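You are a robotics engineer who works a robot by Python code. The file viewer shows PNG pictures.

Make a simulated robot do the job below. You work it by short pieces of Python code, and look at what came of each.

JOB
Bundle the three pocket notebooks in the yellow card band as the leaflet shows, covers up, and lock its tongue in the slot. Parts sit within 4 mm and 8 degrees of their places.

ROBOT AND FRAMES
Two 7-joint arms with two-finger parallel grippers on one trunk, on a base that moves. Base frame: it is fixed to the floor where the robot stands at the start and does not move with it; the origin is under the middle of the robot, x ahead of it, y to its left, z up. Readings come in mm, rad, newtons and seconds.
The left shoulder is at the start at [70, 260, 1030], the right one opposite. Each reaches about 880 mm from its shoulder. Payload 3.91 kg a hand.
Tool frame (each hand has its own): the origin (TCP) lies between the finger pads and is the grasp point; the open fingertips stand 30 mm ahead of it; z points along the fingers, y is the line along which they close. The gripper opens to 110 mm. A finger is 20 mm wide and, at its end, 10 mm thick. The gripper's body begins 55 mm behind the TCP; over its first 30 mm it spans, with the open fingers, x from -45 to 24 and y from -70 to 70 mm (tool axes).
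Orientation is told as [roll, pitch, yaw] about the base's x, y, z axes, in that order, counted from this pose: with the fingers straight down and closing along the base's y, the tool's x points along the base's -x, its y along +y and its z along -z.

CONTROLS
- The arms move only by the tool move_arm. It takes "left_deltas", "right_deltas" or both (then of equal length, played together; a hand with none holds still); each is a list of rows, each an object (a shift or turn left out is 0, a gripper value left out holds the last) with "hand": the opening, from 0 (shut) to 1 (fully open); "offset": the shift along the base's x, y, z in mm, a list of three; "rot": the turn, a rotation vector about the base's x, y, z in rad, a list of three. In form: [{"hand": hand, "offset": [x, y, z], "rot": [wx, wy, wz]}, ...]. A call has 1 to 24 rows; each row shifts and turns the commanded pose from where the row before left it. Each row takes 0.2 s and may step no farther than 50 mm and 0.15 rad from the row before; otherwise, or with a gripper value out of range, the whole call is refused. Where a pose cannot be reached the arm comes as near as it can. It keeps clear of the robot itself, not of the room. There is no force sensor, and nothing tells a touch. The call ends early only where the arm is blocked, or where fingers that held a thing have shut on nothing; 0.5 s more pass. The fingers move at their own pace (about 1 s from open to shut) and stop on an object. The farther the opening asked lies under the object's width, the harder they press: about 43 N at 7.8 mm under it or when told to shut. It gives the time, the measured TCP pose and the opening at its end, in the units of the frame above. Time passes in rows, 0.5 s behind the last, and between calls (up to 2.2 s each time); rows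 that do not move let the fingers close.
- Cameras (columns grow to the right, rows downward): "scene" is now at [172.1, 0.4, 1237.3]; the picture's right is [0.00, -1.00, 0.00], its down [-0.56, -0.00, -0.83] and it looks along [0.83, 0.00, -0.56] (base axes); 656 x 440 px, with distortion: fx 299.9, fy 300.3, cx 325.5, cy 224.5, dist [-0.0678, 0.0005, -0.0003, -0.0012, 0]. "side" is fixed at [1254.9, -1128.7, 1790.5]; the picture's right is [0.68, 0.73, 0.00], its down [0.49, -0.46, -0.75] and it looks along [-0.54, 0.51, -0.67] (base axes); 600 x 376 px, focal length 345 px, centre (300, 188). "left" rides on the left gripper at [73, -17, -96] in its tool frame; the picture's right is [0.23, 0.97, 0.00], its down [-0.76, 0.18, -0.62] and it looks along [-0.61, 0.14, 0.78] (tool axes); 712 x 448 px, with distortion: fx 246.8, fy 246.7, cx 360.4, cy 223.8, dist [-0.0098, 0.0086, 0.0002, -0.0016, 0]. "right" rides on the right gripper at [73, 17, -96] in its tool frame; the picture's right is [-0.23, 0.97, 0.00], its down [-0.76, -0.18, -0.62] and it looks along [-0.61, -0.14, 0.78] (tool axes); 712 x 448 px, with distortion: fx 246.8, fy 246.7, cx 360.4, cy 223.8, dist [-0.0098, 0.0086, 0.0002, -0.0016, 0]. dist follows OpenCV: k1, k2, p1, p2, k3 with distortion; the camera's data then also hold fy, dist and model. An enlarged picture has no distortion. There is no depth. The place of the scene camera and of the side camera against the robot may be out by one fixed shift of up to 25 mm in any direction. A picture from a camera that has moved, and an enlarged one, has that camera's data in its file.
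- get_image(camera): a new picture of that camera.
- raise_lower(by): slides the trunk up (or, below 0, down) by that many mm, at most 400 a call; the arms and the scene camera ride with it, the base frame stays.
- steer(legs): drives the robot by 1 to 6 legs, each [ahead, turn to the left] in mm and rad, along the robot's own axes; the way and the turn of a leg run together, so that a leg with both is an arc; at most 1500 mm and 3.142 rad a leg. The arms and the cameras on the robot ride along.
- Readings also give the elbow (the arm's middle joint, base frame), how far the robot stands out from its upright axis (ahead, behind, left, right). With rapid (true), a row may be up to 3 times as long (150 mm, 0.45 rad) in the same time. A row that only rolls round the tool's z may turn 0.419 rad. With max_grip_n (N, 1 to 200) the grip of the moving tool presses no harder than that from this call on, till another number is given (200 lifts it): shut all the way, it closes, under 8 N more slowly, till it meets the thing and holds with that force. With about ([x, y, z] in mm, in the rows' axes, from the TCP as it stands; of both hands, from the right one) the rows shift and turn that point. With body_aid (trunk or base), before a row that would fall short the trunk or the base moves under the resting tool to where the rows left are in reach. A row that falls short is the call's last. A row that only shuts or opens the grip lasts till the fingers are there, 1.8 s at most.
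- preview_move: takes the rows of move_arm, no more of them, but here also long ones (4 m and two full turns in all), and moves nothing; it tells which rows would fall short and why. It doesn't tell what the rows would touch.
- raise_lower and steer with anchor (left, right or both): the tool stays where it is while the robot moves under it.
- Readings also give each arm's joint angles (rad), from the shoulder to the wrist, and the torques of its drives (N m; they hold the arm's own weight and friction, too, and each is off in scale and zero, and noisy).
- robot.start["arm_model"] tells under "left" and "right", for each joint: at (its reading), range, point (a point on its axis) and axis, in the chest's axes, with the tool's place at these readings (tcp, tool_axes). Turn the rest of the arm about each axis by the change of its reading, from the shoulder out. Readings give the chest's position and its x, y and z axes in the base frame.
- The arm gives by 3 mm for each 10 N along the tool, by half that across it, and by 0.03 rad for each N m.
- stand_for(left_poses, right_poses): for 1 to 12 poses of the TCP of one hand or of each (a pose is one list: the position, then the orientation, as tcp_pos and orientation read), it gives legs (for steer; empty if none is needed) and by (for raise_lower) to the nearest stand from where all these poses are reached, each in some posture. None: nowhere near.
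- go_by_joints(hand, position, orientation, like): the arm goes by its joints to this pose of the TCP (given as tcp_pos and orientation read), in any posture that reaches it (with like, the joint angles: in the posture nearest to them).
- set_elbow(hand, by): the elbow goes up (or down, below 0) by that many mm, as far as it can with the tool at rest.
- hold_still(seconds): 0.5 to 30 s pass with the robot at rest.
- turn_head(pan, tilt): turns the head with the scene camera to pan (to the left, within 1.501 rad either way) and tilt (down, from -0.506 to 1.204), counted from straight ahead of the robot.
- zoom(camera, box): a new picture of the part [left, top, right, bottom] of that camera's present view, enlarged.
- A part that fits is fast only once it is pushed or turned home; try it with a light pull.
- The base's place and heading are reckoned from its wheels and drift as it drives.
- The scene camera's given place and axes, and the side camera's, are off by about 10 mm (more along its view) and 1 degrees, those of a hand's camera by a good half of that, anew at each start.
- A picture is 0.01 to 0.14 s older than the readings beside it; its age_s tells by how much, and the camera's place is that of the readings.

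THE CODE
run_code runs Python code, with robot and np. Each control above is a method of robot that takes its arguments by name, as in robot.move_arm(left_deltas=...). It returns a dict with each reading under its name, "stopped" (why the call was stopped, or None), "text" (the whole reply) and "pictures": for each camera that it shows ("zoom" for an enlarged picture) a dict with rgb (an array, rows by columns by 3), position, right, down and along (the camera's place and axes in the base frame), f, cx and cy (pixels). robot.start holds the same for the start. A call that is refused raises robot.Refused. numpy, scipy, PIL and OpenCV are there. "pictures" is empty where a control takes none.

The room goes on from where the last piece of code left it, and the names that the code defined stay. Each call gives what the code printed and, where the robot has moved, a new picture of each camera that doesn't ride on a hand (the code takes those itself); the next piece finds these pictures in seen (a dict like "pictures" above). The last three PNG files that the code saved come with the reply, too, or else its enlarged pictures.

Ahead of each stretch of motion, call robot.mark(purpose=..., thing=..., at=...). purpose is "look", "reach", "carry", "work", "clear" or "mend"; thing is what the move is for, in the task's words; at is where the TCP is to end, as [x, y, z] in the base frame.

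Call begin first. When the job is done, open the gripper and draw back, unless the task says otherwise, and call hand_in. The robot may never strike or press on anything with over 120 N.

Request:
begin()

```text
The code runs in /workdir/runs/start0.
time_s: 0.0
left_tcp_pos: [365.7, 124.5, 1012.6]
left_orientation: [-0.001, 0.002, 0.002]
left_gripper_width: 110.2
left_joint angles: [2.351, 0.389, -1.611, 2.196, -1.314, 0.73, -2.822]
left_joint torques: [12.7, -0.12, 4.79, -3.27, 0.09, -0.14, 0.02]
left_elbow: [327.9, 374.4, 1281.8]
right_tcp_pos: [357.5, -145.5, 977.7]
right_orientation: [0.001, -0.001, 0.0]
right_gripper_width: 109.9
right_joint angles: [2.281, 0.442, -1.607, 2.313, -1.297, 0.648, -2.759]
right_joint torques: [10.87, -0.8, 3.76, -3.81, 0.18, -0.03, -0.21]
right_elbow: [340.0, -393.3, 1258.0]
trunk travel left (down, up): [-540.0, 400.0]
robot x, y, heading: [1.6, 0.5, -0.0]
stands out: [417.0, 284.0, 437.0, 457.0]
chest position: [-0.0, 0.0, 1029.8]
chest axes: [[1.0, 0.0, -0.0001], [0.0, 1.0, 0.0], [0.0001, 0.0, 1.0]]
head pan, tilt: [0.003, 0.592]
at 0 s; pictures: scene, side
```

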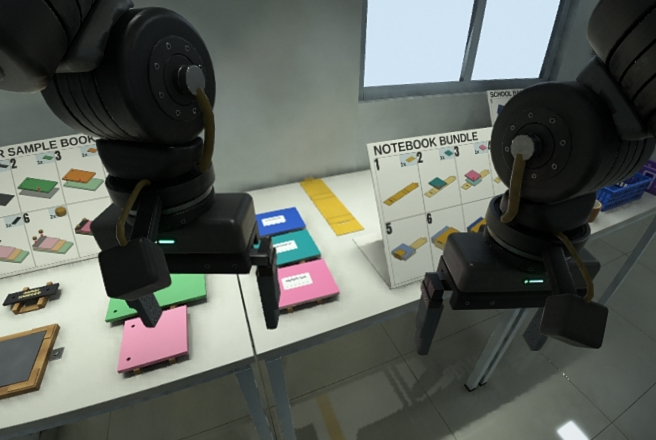

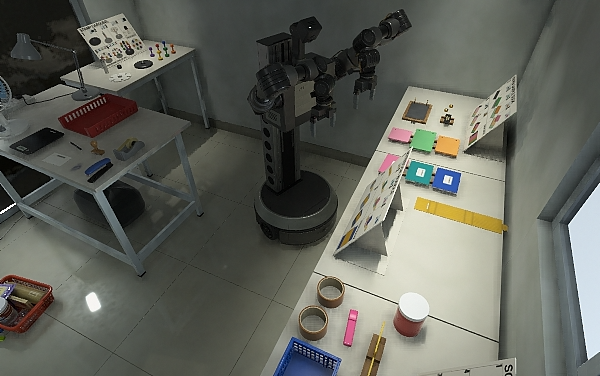

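```python
from PIL import Image
import json
def save(p,name):
    Image.fromarray(np.asarray(p['rgb']).astype(np.uint8)).save(name)
print({k:(v if k not in('pictures','text') else None) for k,v in robot.start.items()})
r=robot.zoom(camera='scene',box=[360,120,520,300]); save(r['pictures']['zoom'],'a.png')
print({k:v for k,v in r['pictures']['zoom'].items() if k!='rgb'})
r=robot.zoom(camera='scene',box=[240,165,400,320]); save(r['pictures']['zoom'],'b.png')
r=robot.zoom(camera='side',box=[370,130,520,250]); save(r['pictures']['zoom'],'c.png')
```

```text
{'stopped': None, 'text': None, 'time_s': 0.0, 'left_tcp_pos': [365.7, 124.5, 1012.6], 'left_orientation': [-0.001, 0.002, 0.002], 'left_gripper_width': 110.2, 'left_joint angles': [2.351, 0.389, -1.611, 2.196, -1.314, 0.73, -2.822], 'left_joint torques': [12.7, -0.12, 4.79, -3.27, 0.09, -0.14, 0.02], 'left_elbow': [327.9, 374.4, 1281.8], 'right_tcp_pos': [357.5, -145.5, 977.7], 'right_orientation': [0.001, -0.001, 0.0], 'right_gripper_width': 109.9, 'right_joint angles': [2.281, 0.442, -1.607, 2.313, -1.297, 0.648, -2.759], 'right_joint torques': [10.87, -0.8, 3.76, -3.81, 0.18, -0.03, -0.21], 'right_elbow': [340.0, -393.3, 1258.0], 'trunk travel left (down, up)': [-540.0, 400.0], 'robot x, y, heading': [1.6, 0.5, -0.0], 'stands out': [417.0, 284.0, 437.0, 457.0], 'chest position': [-0.0, 0.0, 1029.8], 'chest axes': [[1.0, 0.0, -0.0001], [0.0, 1.0, 0.0], [0.0001, 0.0, 1.0]], 'head pan, tilt': [0.003, 0.592], 'pictures': None, 'arm_model': {'left': {'at': [2.35183, 0.38973, -1.61181, 2.19615, -1.31476, 0.73025, -2.82185], 'range': [[-1.15192, 2.96706], [-0.40143, 2.56563], [-2.56563, 2.56563], [0.03491, 2.51327], [-1.46608, 1.46608], [-2.00713, 2.00713], [-3.00197, 3.00197]], 'point': [[69.8, 187.8, 0.1], [69.8, 260.2, 0.1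], [144.4, 303.3, 74.0], [327.6, 375.3, 253.9], [316.5, 142.6, 231.0], [365.6, 126.3, 173.2], [365.7, 126.3, 118.2]], 'axis': [[0.0, -1.0, 0.0], [-0.7041, 0.0, 0.7101], [-0.6568, -0.38, -0.6513], [0.6925, 0.0379, -0.7205], [-0.7072, 0.2329, -0.6675], [0.3132, 0.9497, -0.0005], [-0.0005, 0.0006, 1.0]], 'slides': [False, False, False, False, False, False, False], 'tcp': [365.7, 126.2, -16.8], 'tool_axes': [[-1.0, -0.0012, -0.0005], [-0.0012, 1.0, -0.0006], [0.0005, -0.0006, -1.0]]}, 'right': {'at': [2.28184, 0.44087, -1.60762, 2.31326, -1.29678, 0.64717, -2.75902], 'range': [[-1.15192, 2.96706], [-0.40143, 2.56563], [-2.56563, 2.56563], [0.03491, 2.51327], [-1.46608, 1.46608], [-2.00713, 2.00713], [-3.00197, 3.00197]], 'point': [[69.8, -187.8, 0.1], [69.8, -260.1, 0.1], [147.6, -308.6, 67.1], [339.9, -393.6, 231.2], [314.7, -162.9, 200.2], [358.1, -145.3, 138.4], [358.2, -145.3, 83.4]], 'axis': [[0.0, -1.0, 0.0], [0.6527, 0.0, -0.7576], [0.6852, -0.4267, 0.5903], [-0.6404, 0.0333, 0.7673], [0.7395, 0.2966, 0.6043], [-0.373, 0.9278, 0.0011], [0.0013, 0.0016, -1.0]], 'slides': [False, False, False, False, False, False, False], 'tcp': [358.3, -145.0, -51.6], 'tool_axes': [[-1.0, 0.0003, -0.0013], [0.0003, 1.0, 0.0016], [0.0013, 0.0016, -1.0]]}}}
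{'position': array([1.7210e+02, 4.0000e-01, 1.2373e+03]), 'right': array([ 0.0034, -1.    ,  0.    ]), 'down': array([-0.5578, -0.0019, -0.83  ]), 'along': array([ 0.83  ,  0.0028, -0.5578]), 'f': 711.3, 'cx': 46.1, 'cy': 257.8, 'age_s': 0.036}
at 0 s; pictures: a.png, b.png, c.png
```

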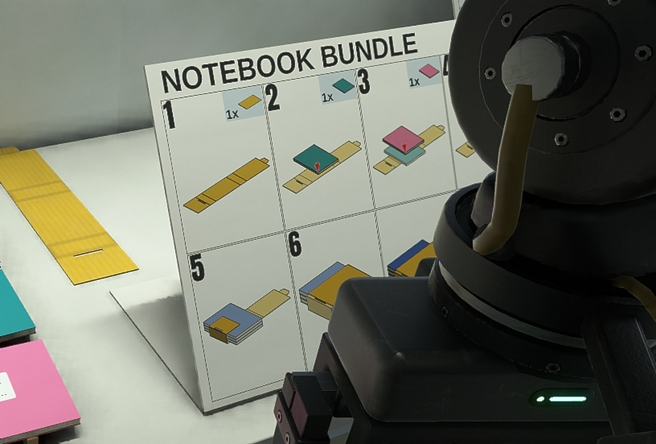

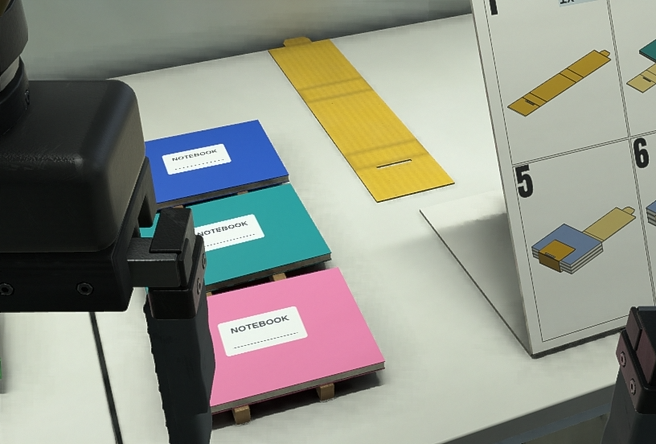

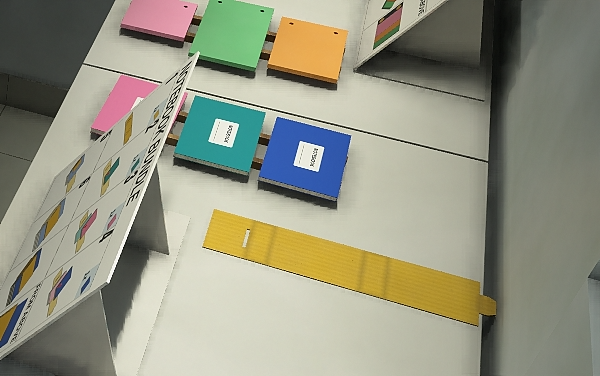

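```python
r=robot.get_image(camera='right'); save(r['pictures']['right'],'a.png'); print({k:v for k,v in r['pictures']['right'].items() if k!='rgb'})
r=robot.get_image(camera='left'); save(r['pictures']['left'],'b.png'); print({k:v for k,v in r['pictures']['left'].items() if k!='rgb'})
r=robot.zoom(camera='side',box=[325,140,425,260]); save(r['pictures']['zoom'],'c.png')
```

```text
{'position': array([ 285.9, -128.8, 1075.1]), 'right': array([0.2288, 0.9735, 0.0034]), 'down': array([ 0.7602, -0.1808,  0.624 ]), 'along': array([ 0.6081, -0.1401, -0.7814]), 'f': 246.8, 'cx': 360.4, 'cy': 223.8, 'fy': 246.7, 'dist': array([-0.0098,  0.0086,  0.0002, -0.0016,  0.    ]), 'model': 'radial', 'age_s': 0.022}
{'position': array([ 293.9,  109.4, 1109.9]), 'right': array([-0.228 ,  0.9737, -0.002 ]), 'down': array([0.7619, 0.1797, 0.6223]), 'along': array([ 0.6063,  0.1404, -0.7828]), 'f': 246.8, 'cx': 360.4, 'cy': 223.8, 'fy': 246.7, 'dist': array([-0.0098,  0.0086,  0.0002, -0.0016,  0.    ]), 'model': 'radial', 'age_s': 0.028}
at 0 s; pictures: a.png, b.png, c.png
```

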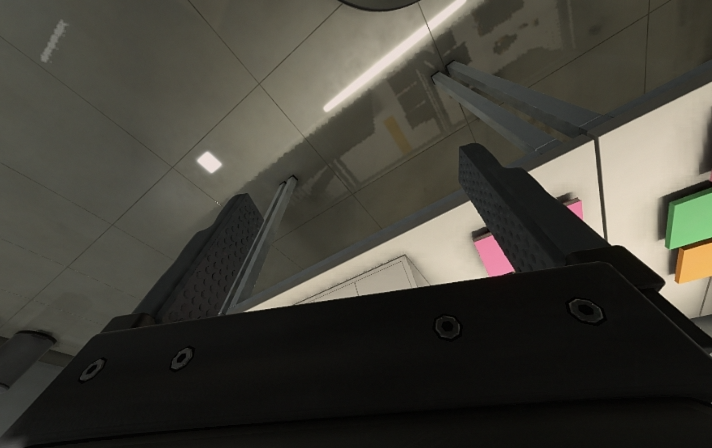

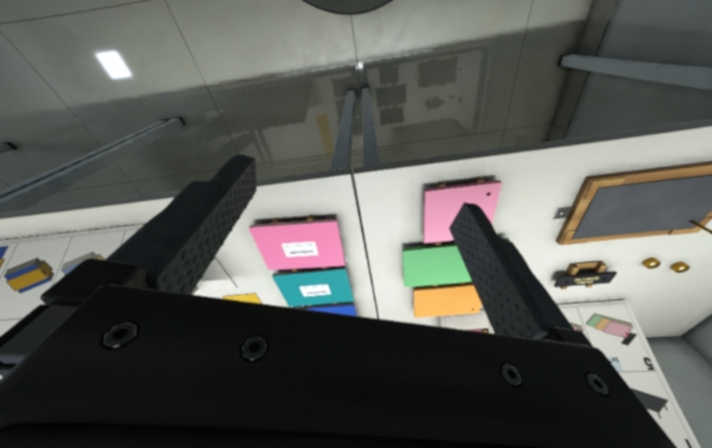

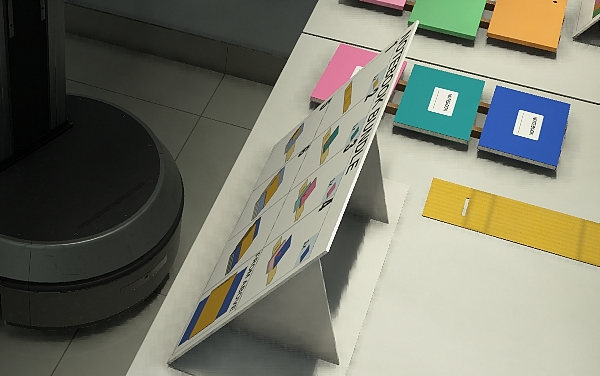

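```python
import cv2
def ray(p,u,v):
    fx=p['f']; fy=p.get('fy',fx)
    if 'dist' in p and p['dist'] is not None:
        K=np.array([[fx,0,p['cx']],[0,fy,p['cy']],[0,0,1.]])
        x,y=cv2.undistortPoints(np.array([[[u,v]]],float),K,np.array(p['dist'],float))[0,0]
    else:
        x=(u-p['cx'])/fx; y=(v-p['cy'])/fy
    d=np.array(p['along'])+x*np.array(p['right'])+y*np.array(p['down'])
    return np.array(p['position'],float), d/np.linalg.norm(d)
def onz(p,u,v,z):
    o,d=ray(p,u,v); return o+d*(z-o[2])/d[2]
def tri(obs):
    A=np.zeros((3,3));b=np.zeros(3);R=[]
    for p,u,v in obs:
        o,d=ray(p,u,v); M=np.eye(3)-np.outer(d,d); A+=M;b+=M@o;R.append((o,M))
    X=np.linalg.solve(A,b)
    return X,[round(float(np.linalg.norm(M@(X-o))),1) for o,M in R]
def proj(p,X):
    X=np.atleast_2d(np.array(X,float))-np.array(p['position'])
    c=np.stack([X@np.array(p['right']),X@np.array(p['down']),X@np.array(p['along'])],1)
    fx=p['f']; fy=p.get('fy',fx)
    K=np.array([[fx,0,p['cx']],[0,fy,p['cy']],[0,0,1.]])
    D=np.array(p['dist'],float) if 'dist' in p else np.zeros(5)
    return cv2.projectPoints(c,np.zeros(3),np.zeros(3),K,D)[0][:,0]
def Z(cam,box,name=None,scale=1):
    p=robot.zoom(camera=cam,box=[int(round(b)) for b in box])['pictures']['zoom']
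    if name:
        im=Image.fromarray(np.asarray(p['rgb']).astype(np.uint8))
        if scale!=1: im=im.resize((int(im.width*scale),int(im.height*scale)),Image.LANCZOS)
        im.save(name)
    return p
np.set_printoptions(precision=3,suppress=True)
s1=Z('scene',[280,170,390,244],'a.png',2)
s2=Z('side',[408,180,516,248],'b.png',2)
s3=Z('scene',[370,140,480,214],'c.png',2)
```

```text
at 0 s; pictures: a.png, b.png, c.png
```

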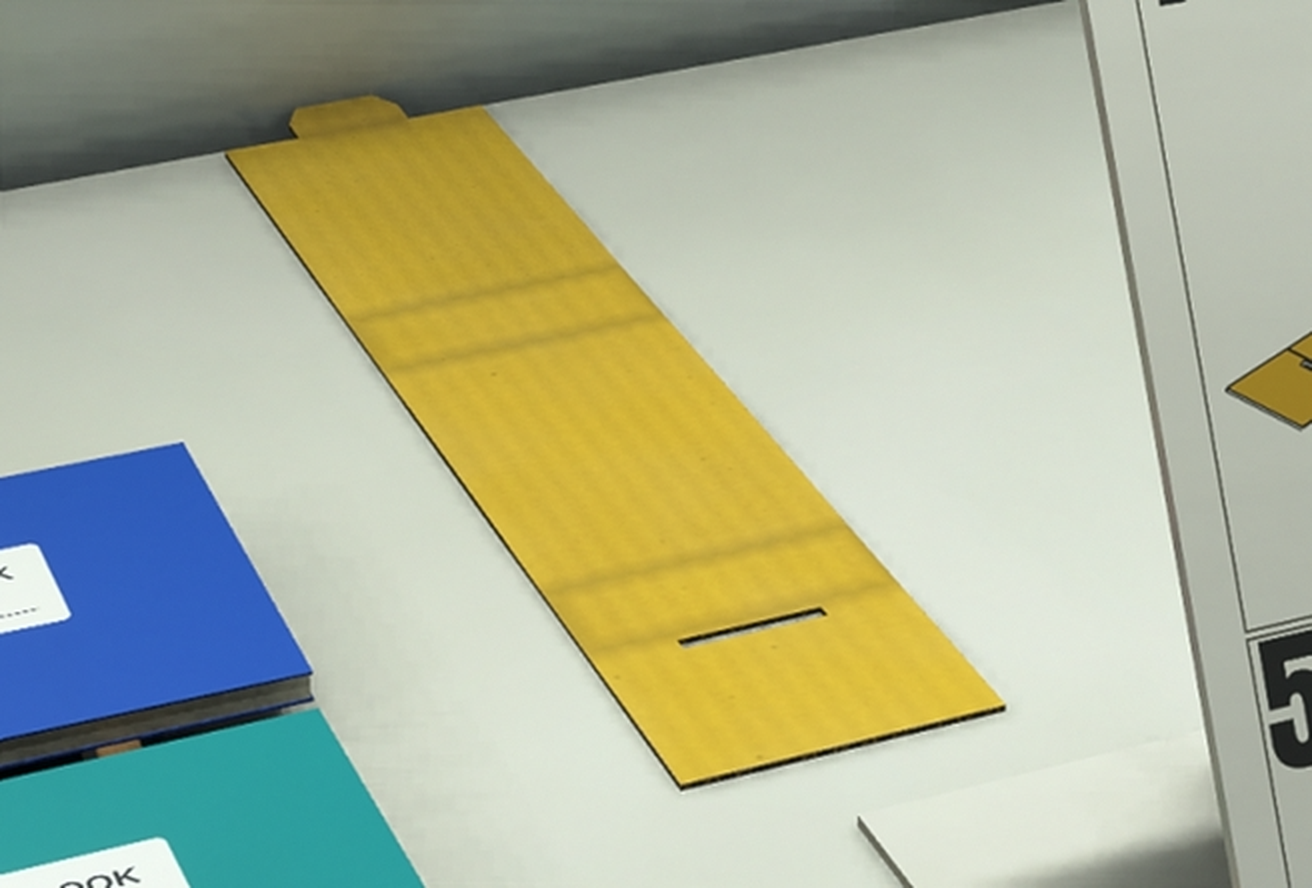

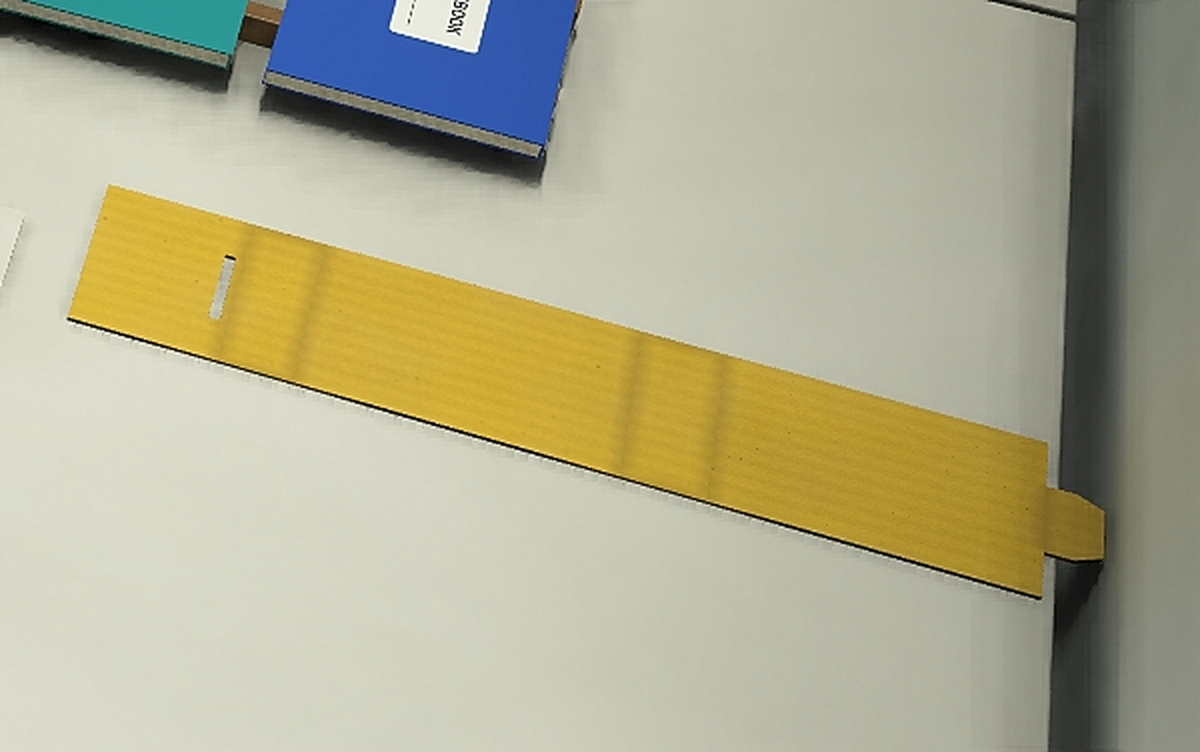

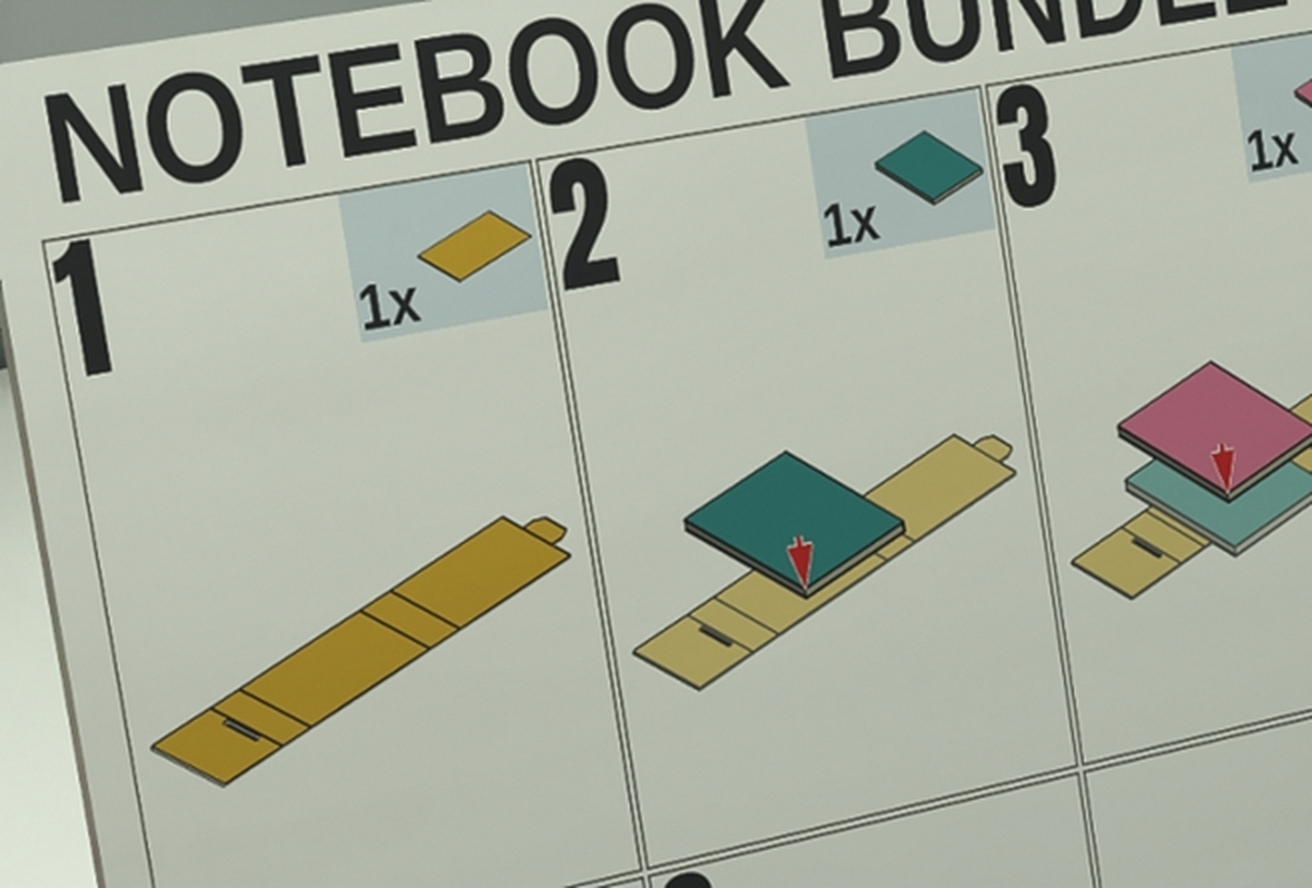

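```python
def h(u): return (u+0.5)/2-0.5
pairs={'nearL':((681,785),(108,185)),'nearR':((1005,706),(68,318)),'farL':((226,153),(1047,442)),'farR':((482,105),(1042,596)),
'slotL':((682,643),(230,257)),'slotR':((824,611),(215,319)),
'blueFR':((184,443),(545,146)),'blueNR':((312,673),(266,69)),'tealFR':((319,709),(233,55)),'tipL':((297,107),(1104,511)),'tipR':((373,95),(1104,558))}
for k,(a,b) in pairs.items():
    print(k,tri([(s1,h(a[0]),h(a[1])),(s2,h(b[0]),h(b[1]))]))
s4=Z('scene',[380,210,490,284],'a.png',2)
s5=Z('left',[0,215,140,303],'b.png',2)
s6=Z('side',[330,180,430,260],'c.png',2)
```

```text
nearL (array([813.215, -26.007, 774.108]), [3.5, 3.5])
nearR (array([ 843.301, -100.821,  774.841]), [3.6, 3.6])
farL (array([1122.028,   98.25 ,  778.417]), [3.2, 3.2])
farR (array([1151.995,   23.461,  779.601]), [2.9, 2.9])
slotL (array([867.76 , -28.016, 775.384]), [3.2, 3.2])
slotR (array([881.668, -61.95 , 775.55 ]), [3.5, 3.5])
blueFR (array([925.789,  92.55 , 795.283]), [3.0, 3.0])
blueNR (array([827.789,  55.787, 793.918]), [3.2, 3.2])
tealFR (array([814.286,  53.641, 793.748]), [3.4, 3.4])
tipL (array([1150.24 ,   78.821,  779.608]), [2.8, 2.8])
tipR (array([1159.379,   56.555,  779.476]), [3.0, 3.0])
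at 0 s; pictures: a.png, b.png, c.png
```

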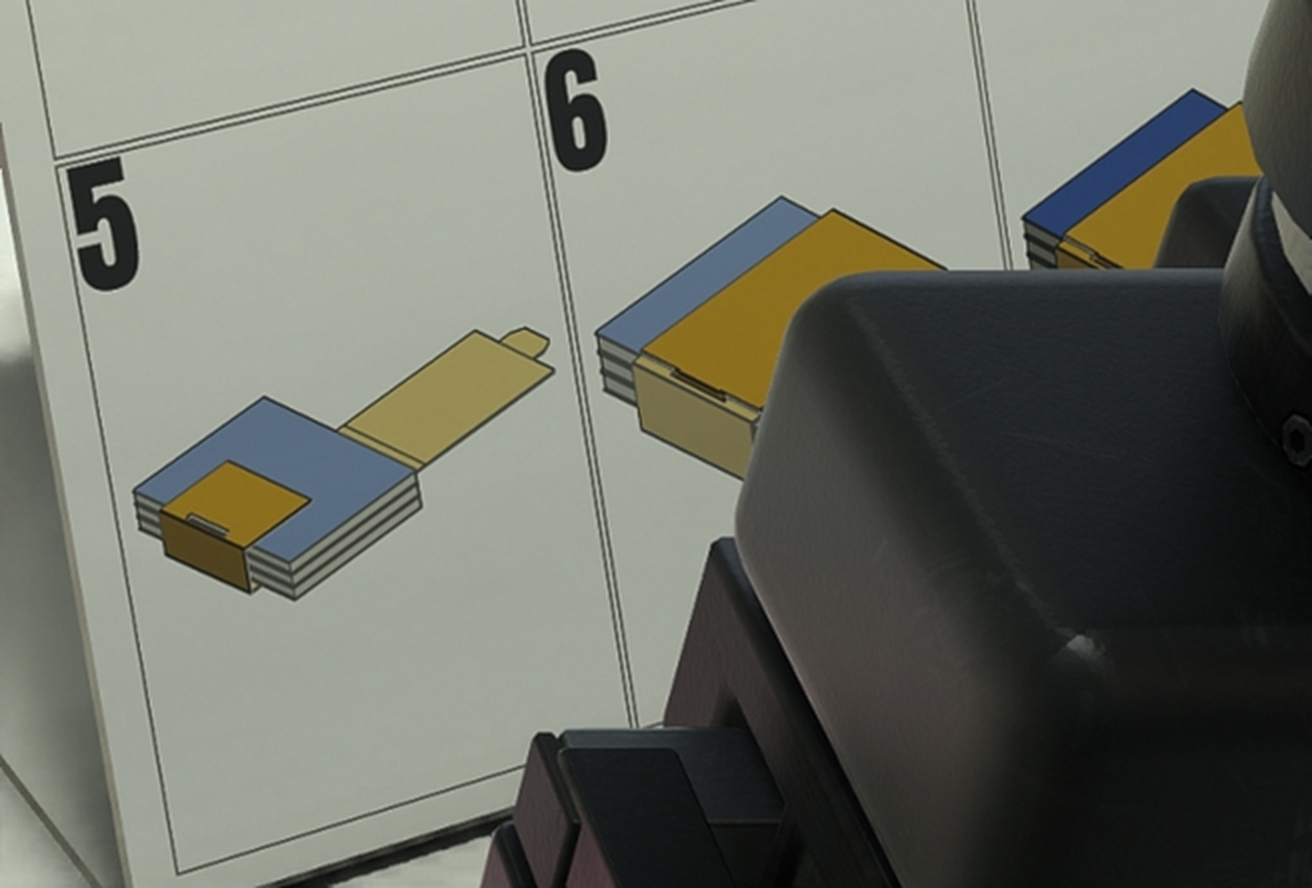

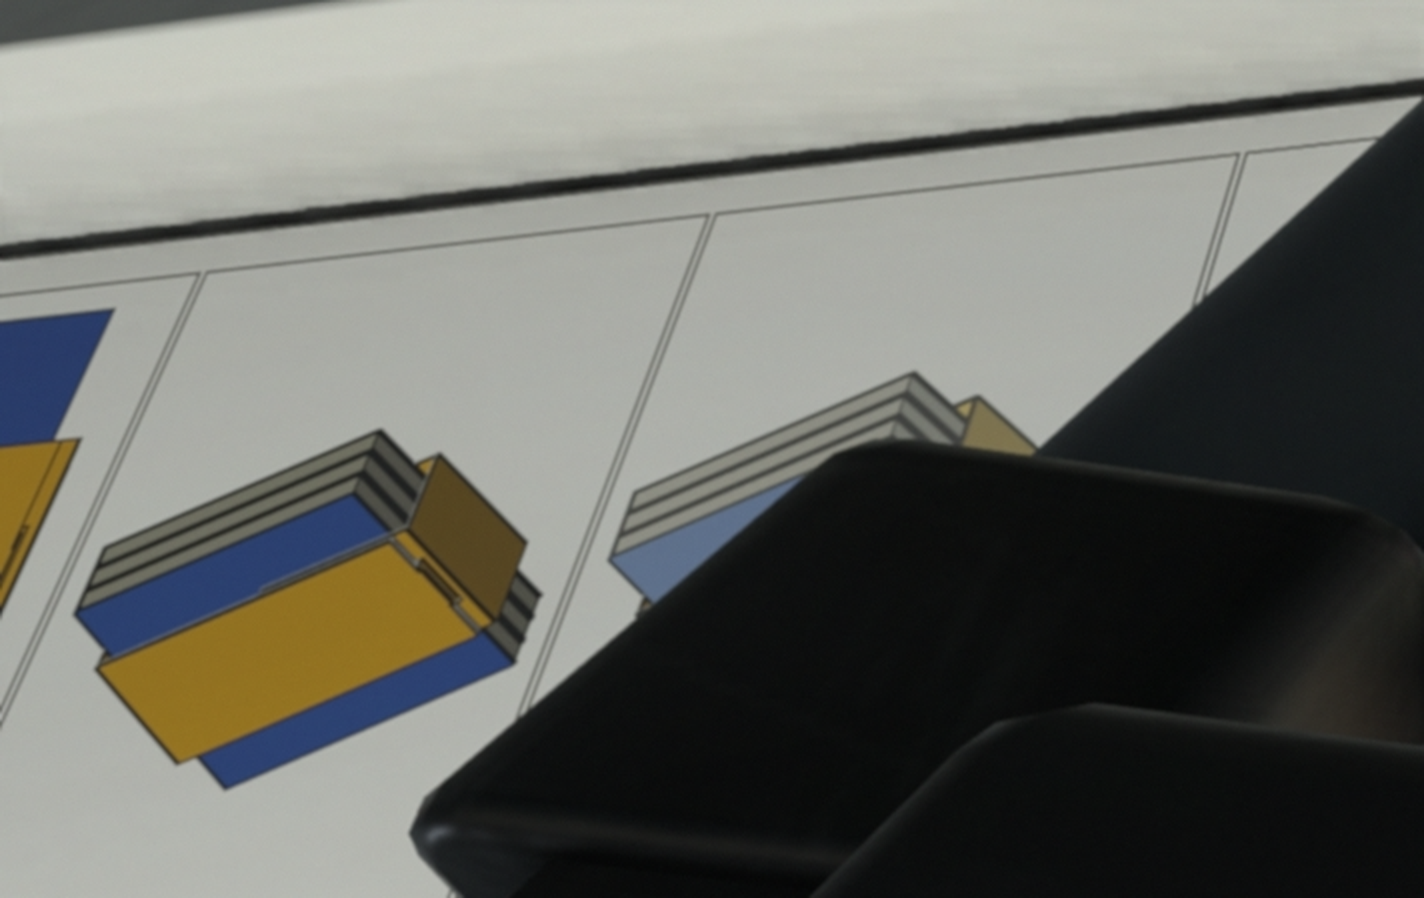

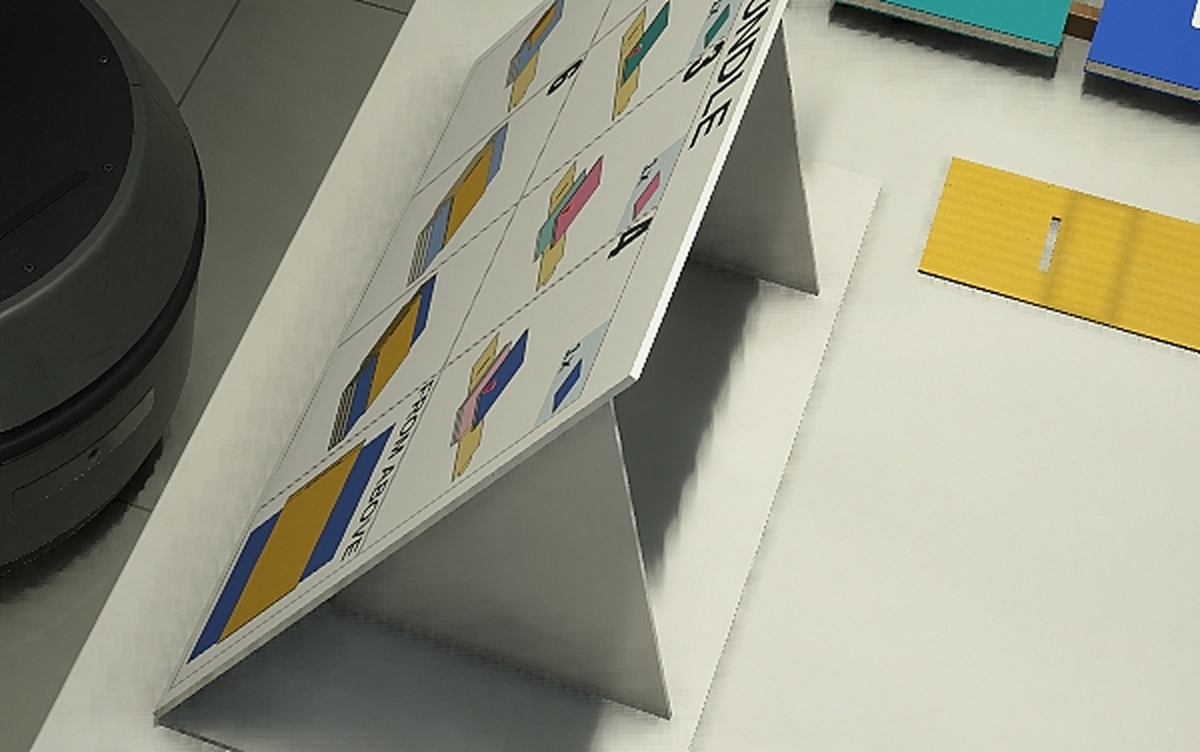

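```python
s7=Z('scene',[220,130,420,380],'a.png',2)
s8=Z('side',[310,110,470,290],'b.png',2)
s9=Z('side',[240,0,420,140],'c.png',2)
print(s7['rgb'].shape,s8['rgb'].shape)
```

```text
(444, 656, 3) (376, 600, 3)
at 0 s; pictures: a.png, b.png, c.png
```

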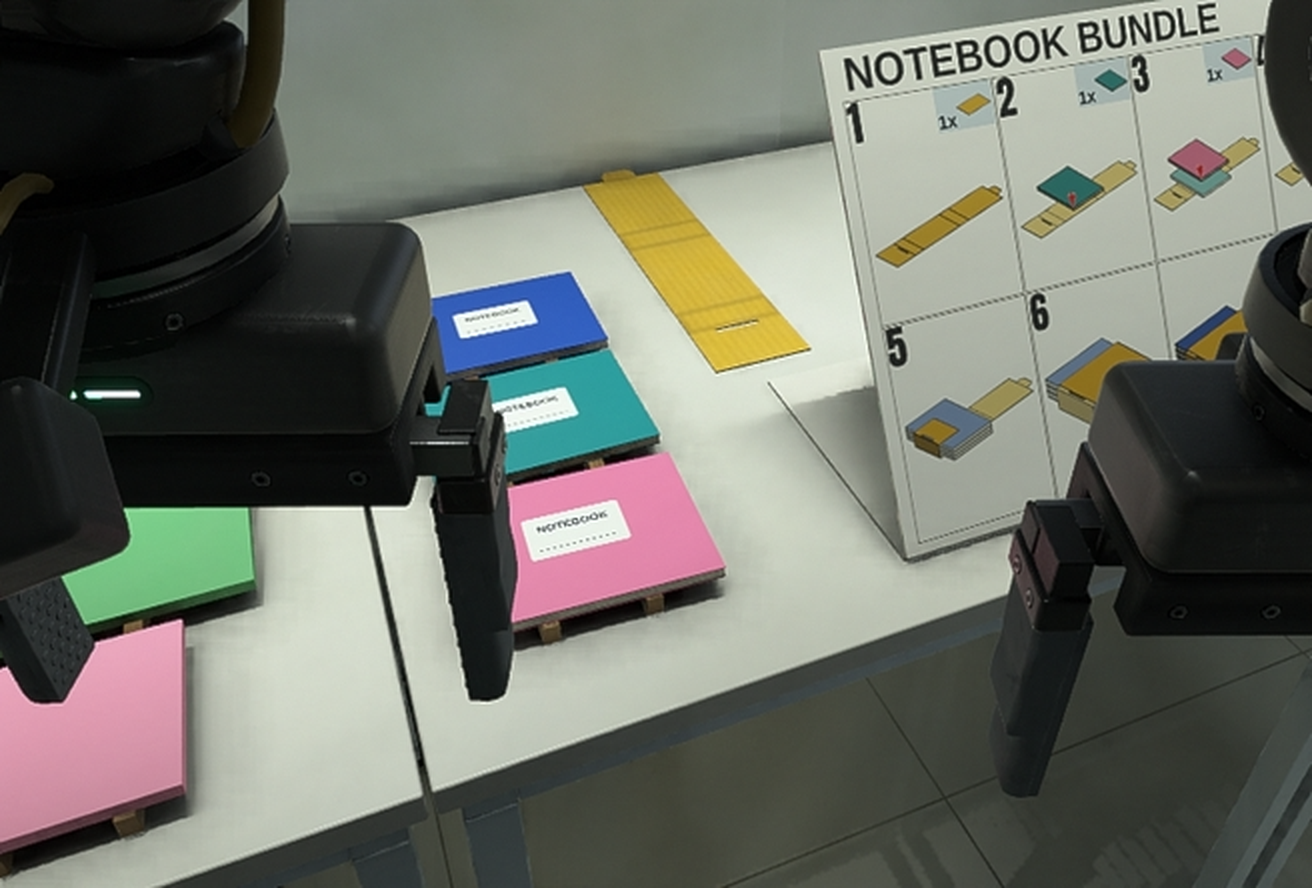

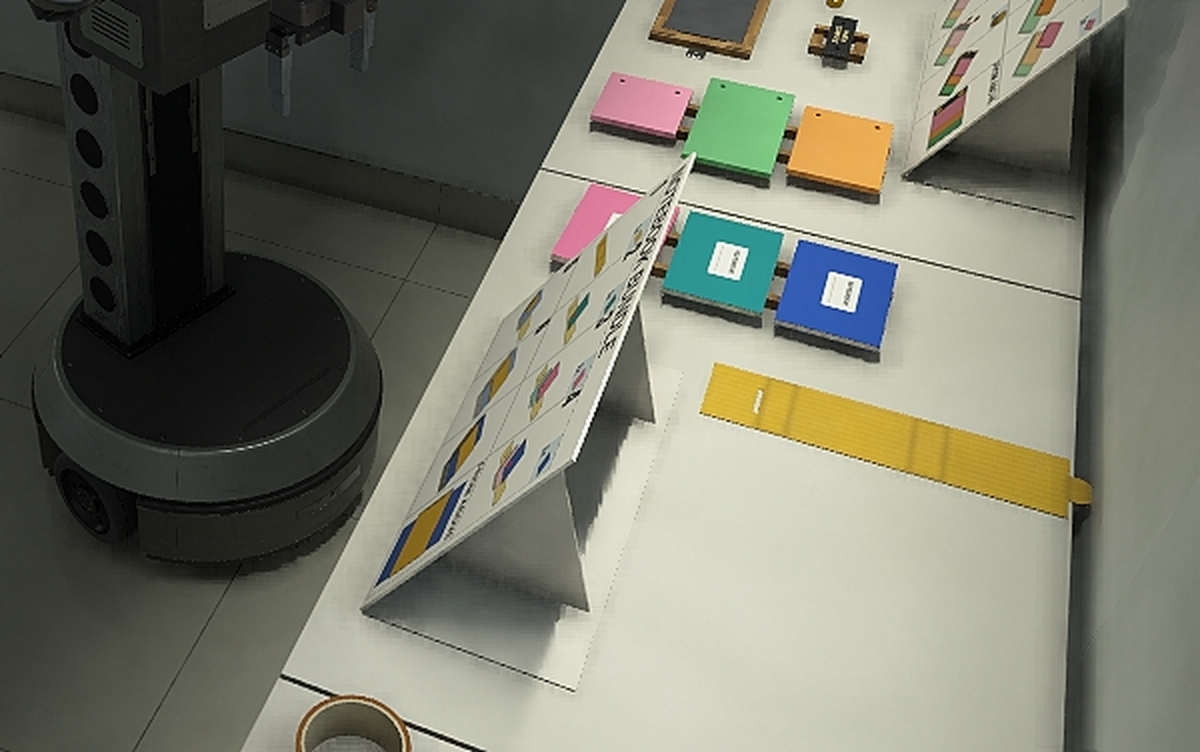

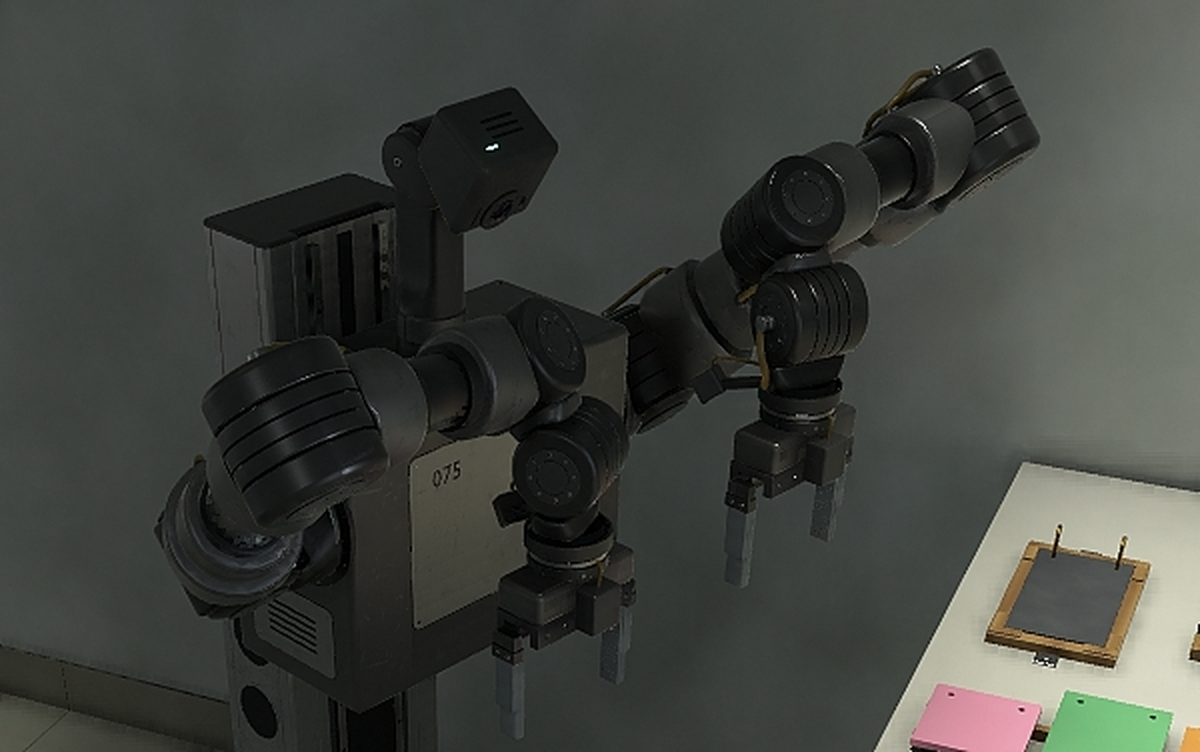

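```python
pairs={'leafTL':((820,50),(695,153)),'tblNL':((434,792),(541,171)),'pinkNR':((725,569),(552,254)),'blueFR':((571,272),(881,345)),'tealNR':((660,436),(664,288)),
'leafbaseFL':((769,383),(683,373)),'bandNL':((717,371),(715,363))}
P={}
for k,(a,b) in pairs.items():
    P[k],e=tri([(s7,h(a[0]),h(a[1])),(s8,h(b[0]),h(b[1]))]); print(k,P[k],e)
for k,uv in {'tblNR':(282,674),'tblFL':(1080,299),'tblFR':(1060,750),'leafNR':(362,608),'leafFR':(576,690),'leaf2N':(905,177),'leaf2F':(1074,218)}.items():
    P[k]=onz(s8,h(uv[0]),h(uv[1]),775); print(k,P[k])
for k,uv in {'blueFL':(897,264),'blueNL':(798,240),'blueNR':(777,317),'tealFL':(784,233),'tealNL':(691,211),'tealFR':(762,313),'pinkNL':(591,184)}.items():
    P[k]=onz(s8,h(uv[0]),h(uv[1]),793); print(k,P[k])
th=np.radians(22); eu=np.array([np.cos(th),np.sin(th),0]); ev=np.array([-np.sin(th),np.cos(th),0])
for k,v in P.items(): print(k, round(v@eu,1), round(v@ev,1), round(v[2],1))
l1=Z('left',[220,150,400,330],'a.png',2)
r1=Z('right',[420,30,660,290],'b.png',2)
s10=Z('scene',[90,170,310,340],'c.png',2)
```

```text
leafTL [ 761.965  -80.938 1037.461] [0.1, 0.1]
tblNL [475.371 124.331 763.708] [4.9, 4.9]
pinkNR [599.125 -23.421 789.585] [4.7, 4.7]
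blueFR [924.424  93.077 796.807] [4.4, 4.4]
tealNR [717.983  15.817 790.66 ] [4.5, 4.5]
leafbaseFL [799.112 -64.428 774.449] [4.0, 4.0]
bandNL [813.464 -26.665 774.319] [3.2, 3.2]
tblNR [ 777.12  -614.093  775.   ]
tblFL [1028.307  351.642  775.   ]
tblFR [1251.458 -213.483  775.   ]
leafNR [ 776.735 -515.761  775.   ]
leafFR [ 954.101 -448.464  775.   ]
leaf2N [789.966 424.181 775.   ]
leaf2F [962.602 490.784 775.   ]
blueFL [870.738 238.824 793.   ]
blueNL [774.679 198.021 793.   ]
blueNR [827.665  65.453 793.   ]
tealFL [757.334 197.944 793.   ]
tealNL [663.225 156.982 793.   ]
tealFR [813.513  59.645 793.   ]
pinkNL [554.089 116.585 793.   ]
leafTL 676.2 -360.5 1037.5
tblNL 487.3 -62.8 763.7
pinkNR 546.7 -246.2 789.6
blueFR 892.0 -260.0 796.8
tealNR 671.6 -254.3 790.7
leafbaseFL 716.8 -359.1 774.4
bandNL 744.2 -329.5 774.3
tblNR 490.5 -860.5 775.0
tblFL 1085.2 -59.2 775.0
tblFR 1080.4 -666.7 775.0
leafNR 527.0 -769.2 775.0
leafFR 716.6 -773.2 775.0
leaf2N 891.3 97.4 775.0
leaf2F 1076.4 94.4 775.0
blueFL 896.8 -104.7 793.0
blueNL 792.5 -106.6 793.0
blueNR 791.9 -249.4 793.0
tealFL 776.3 -100.2 793.0
tealNL 673.7 -102.9 793.0
tealFR 776.6 -249.4 793.0
pinkNL 557.4 -99.5 793.0
at 0 s; pictures: a.png, b.png, c.png
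```

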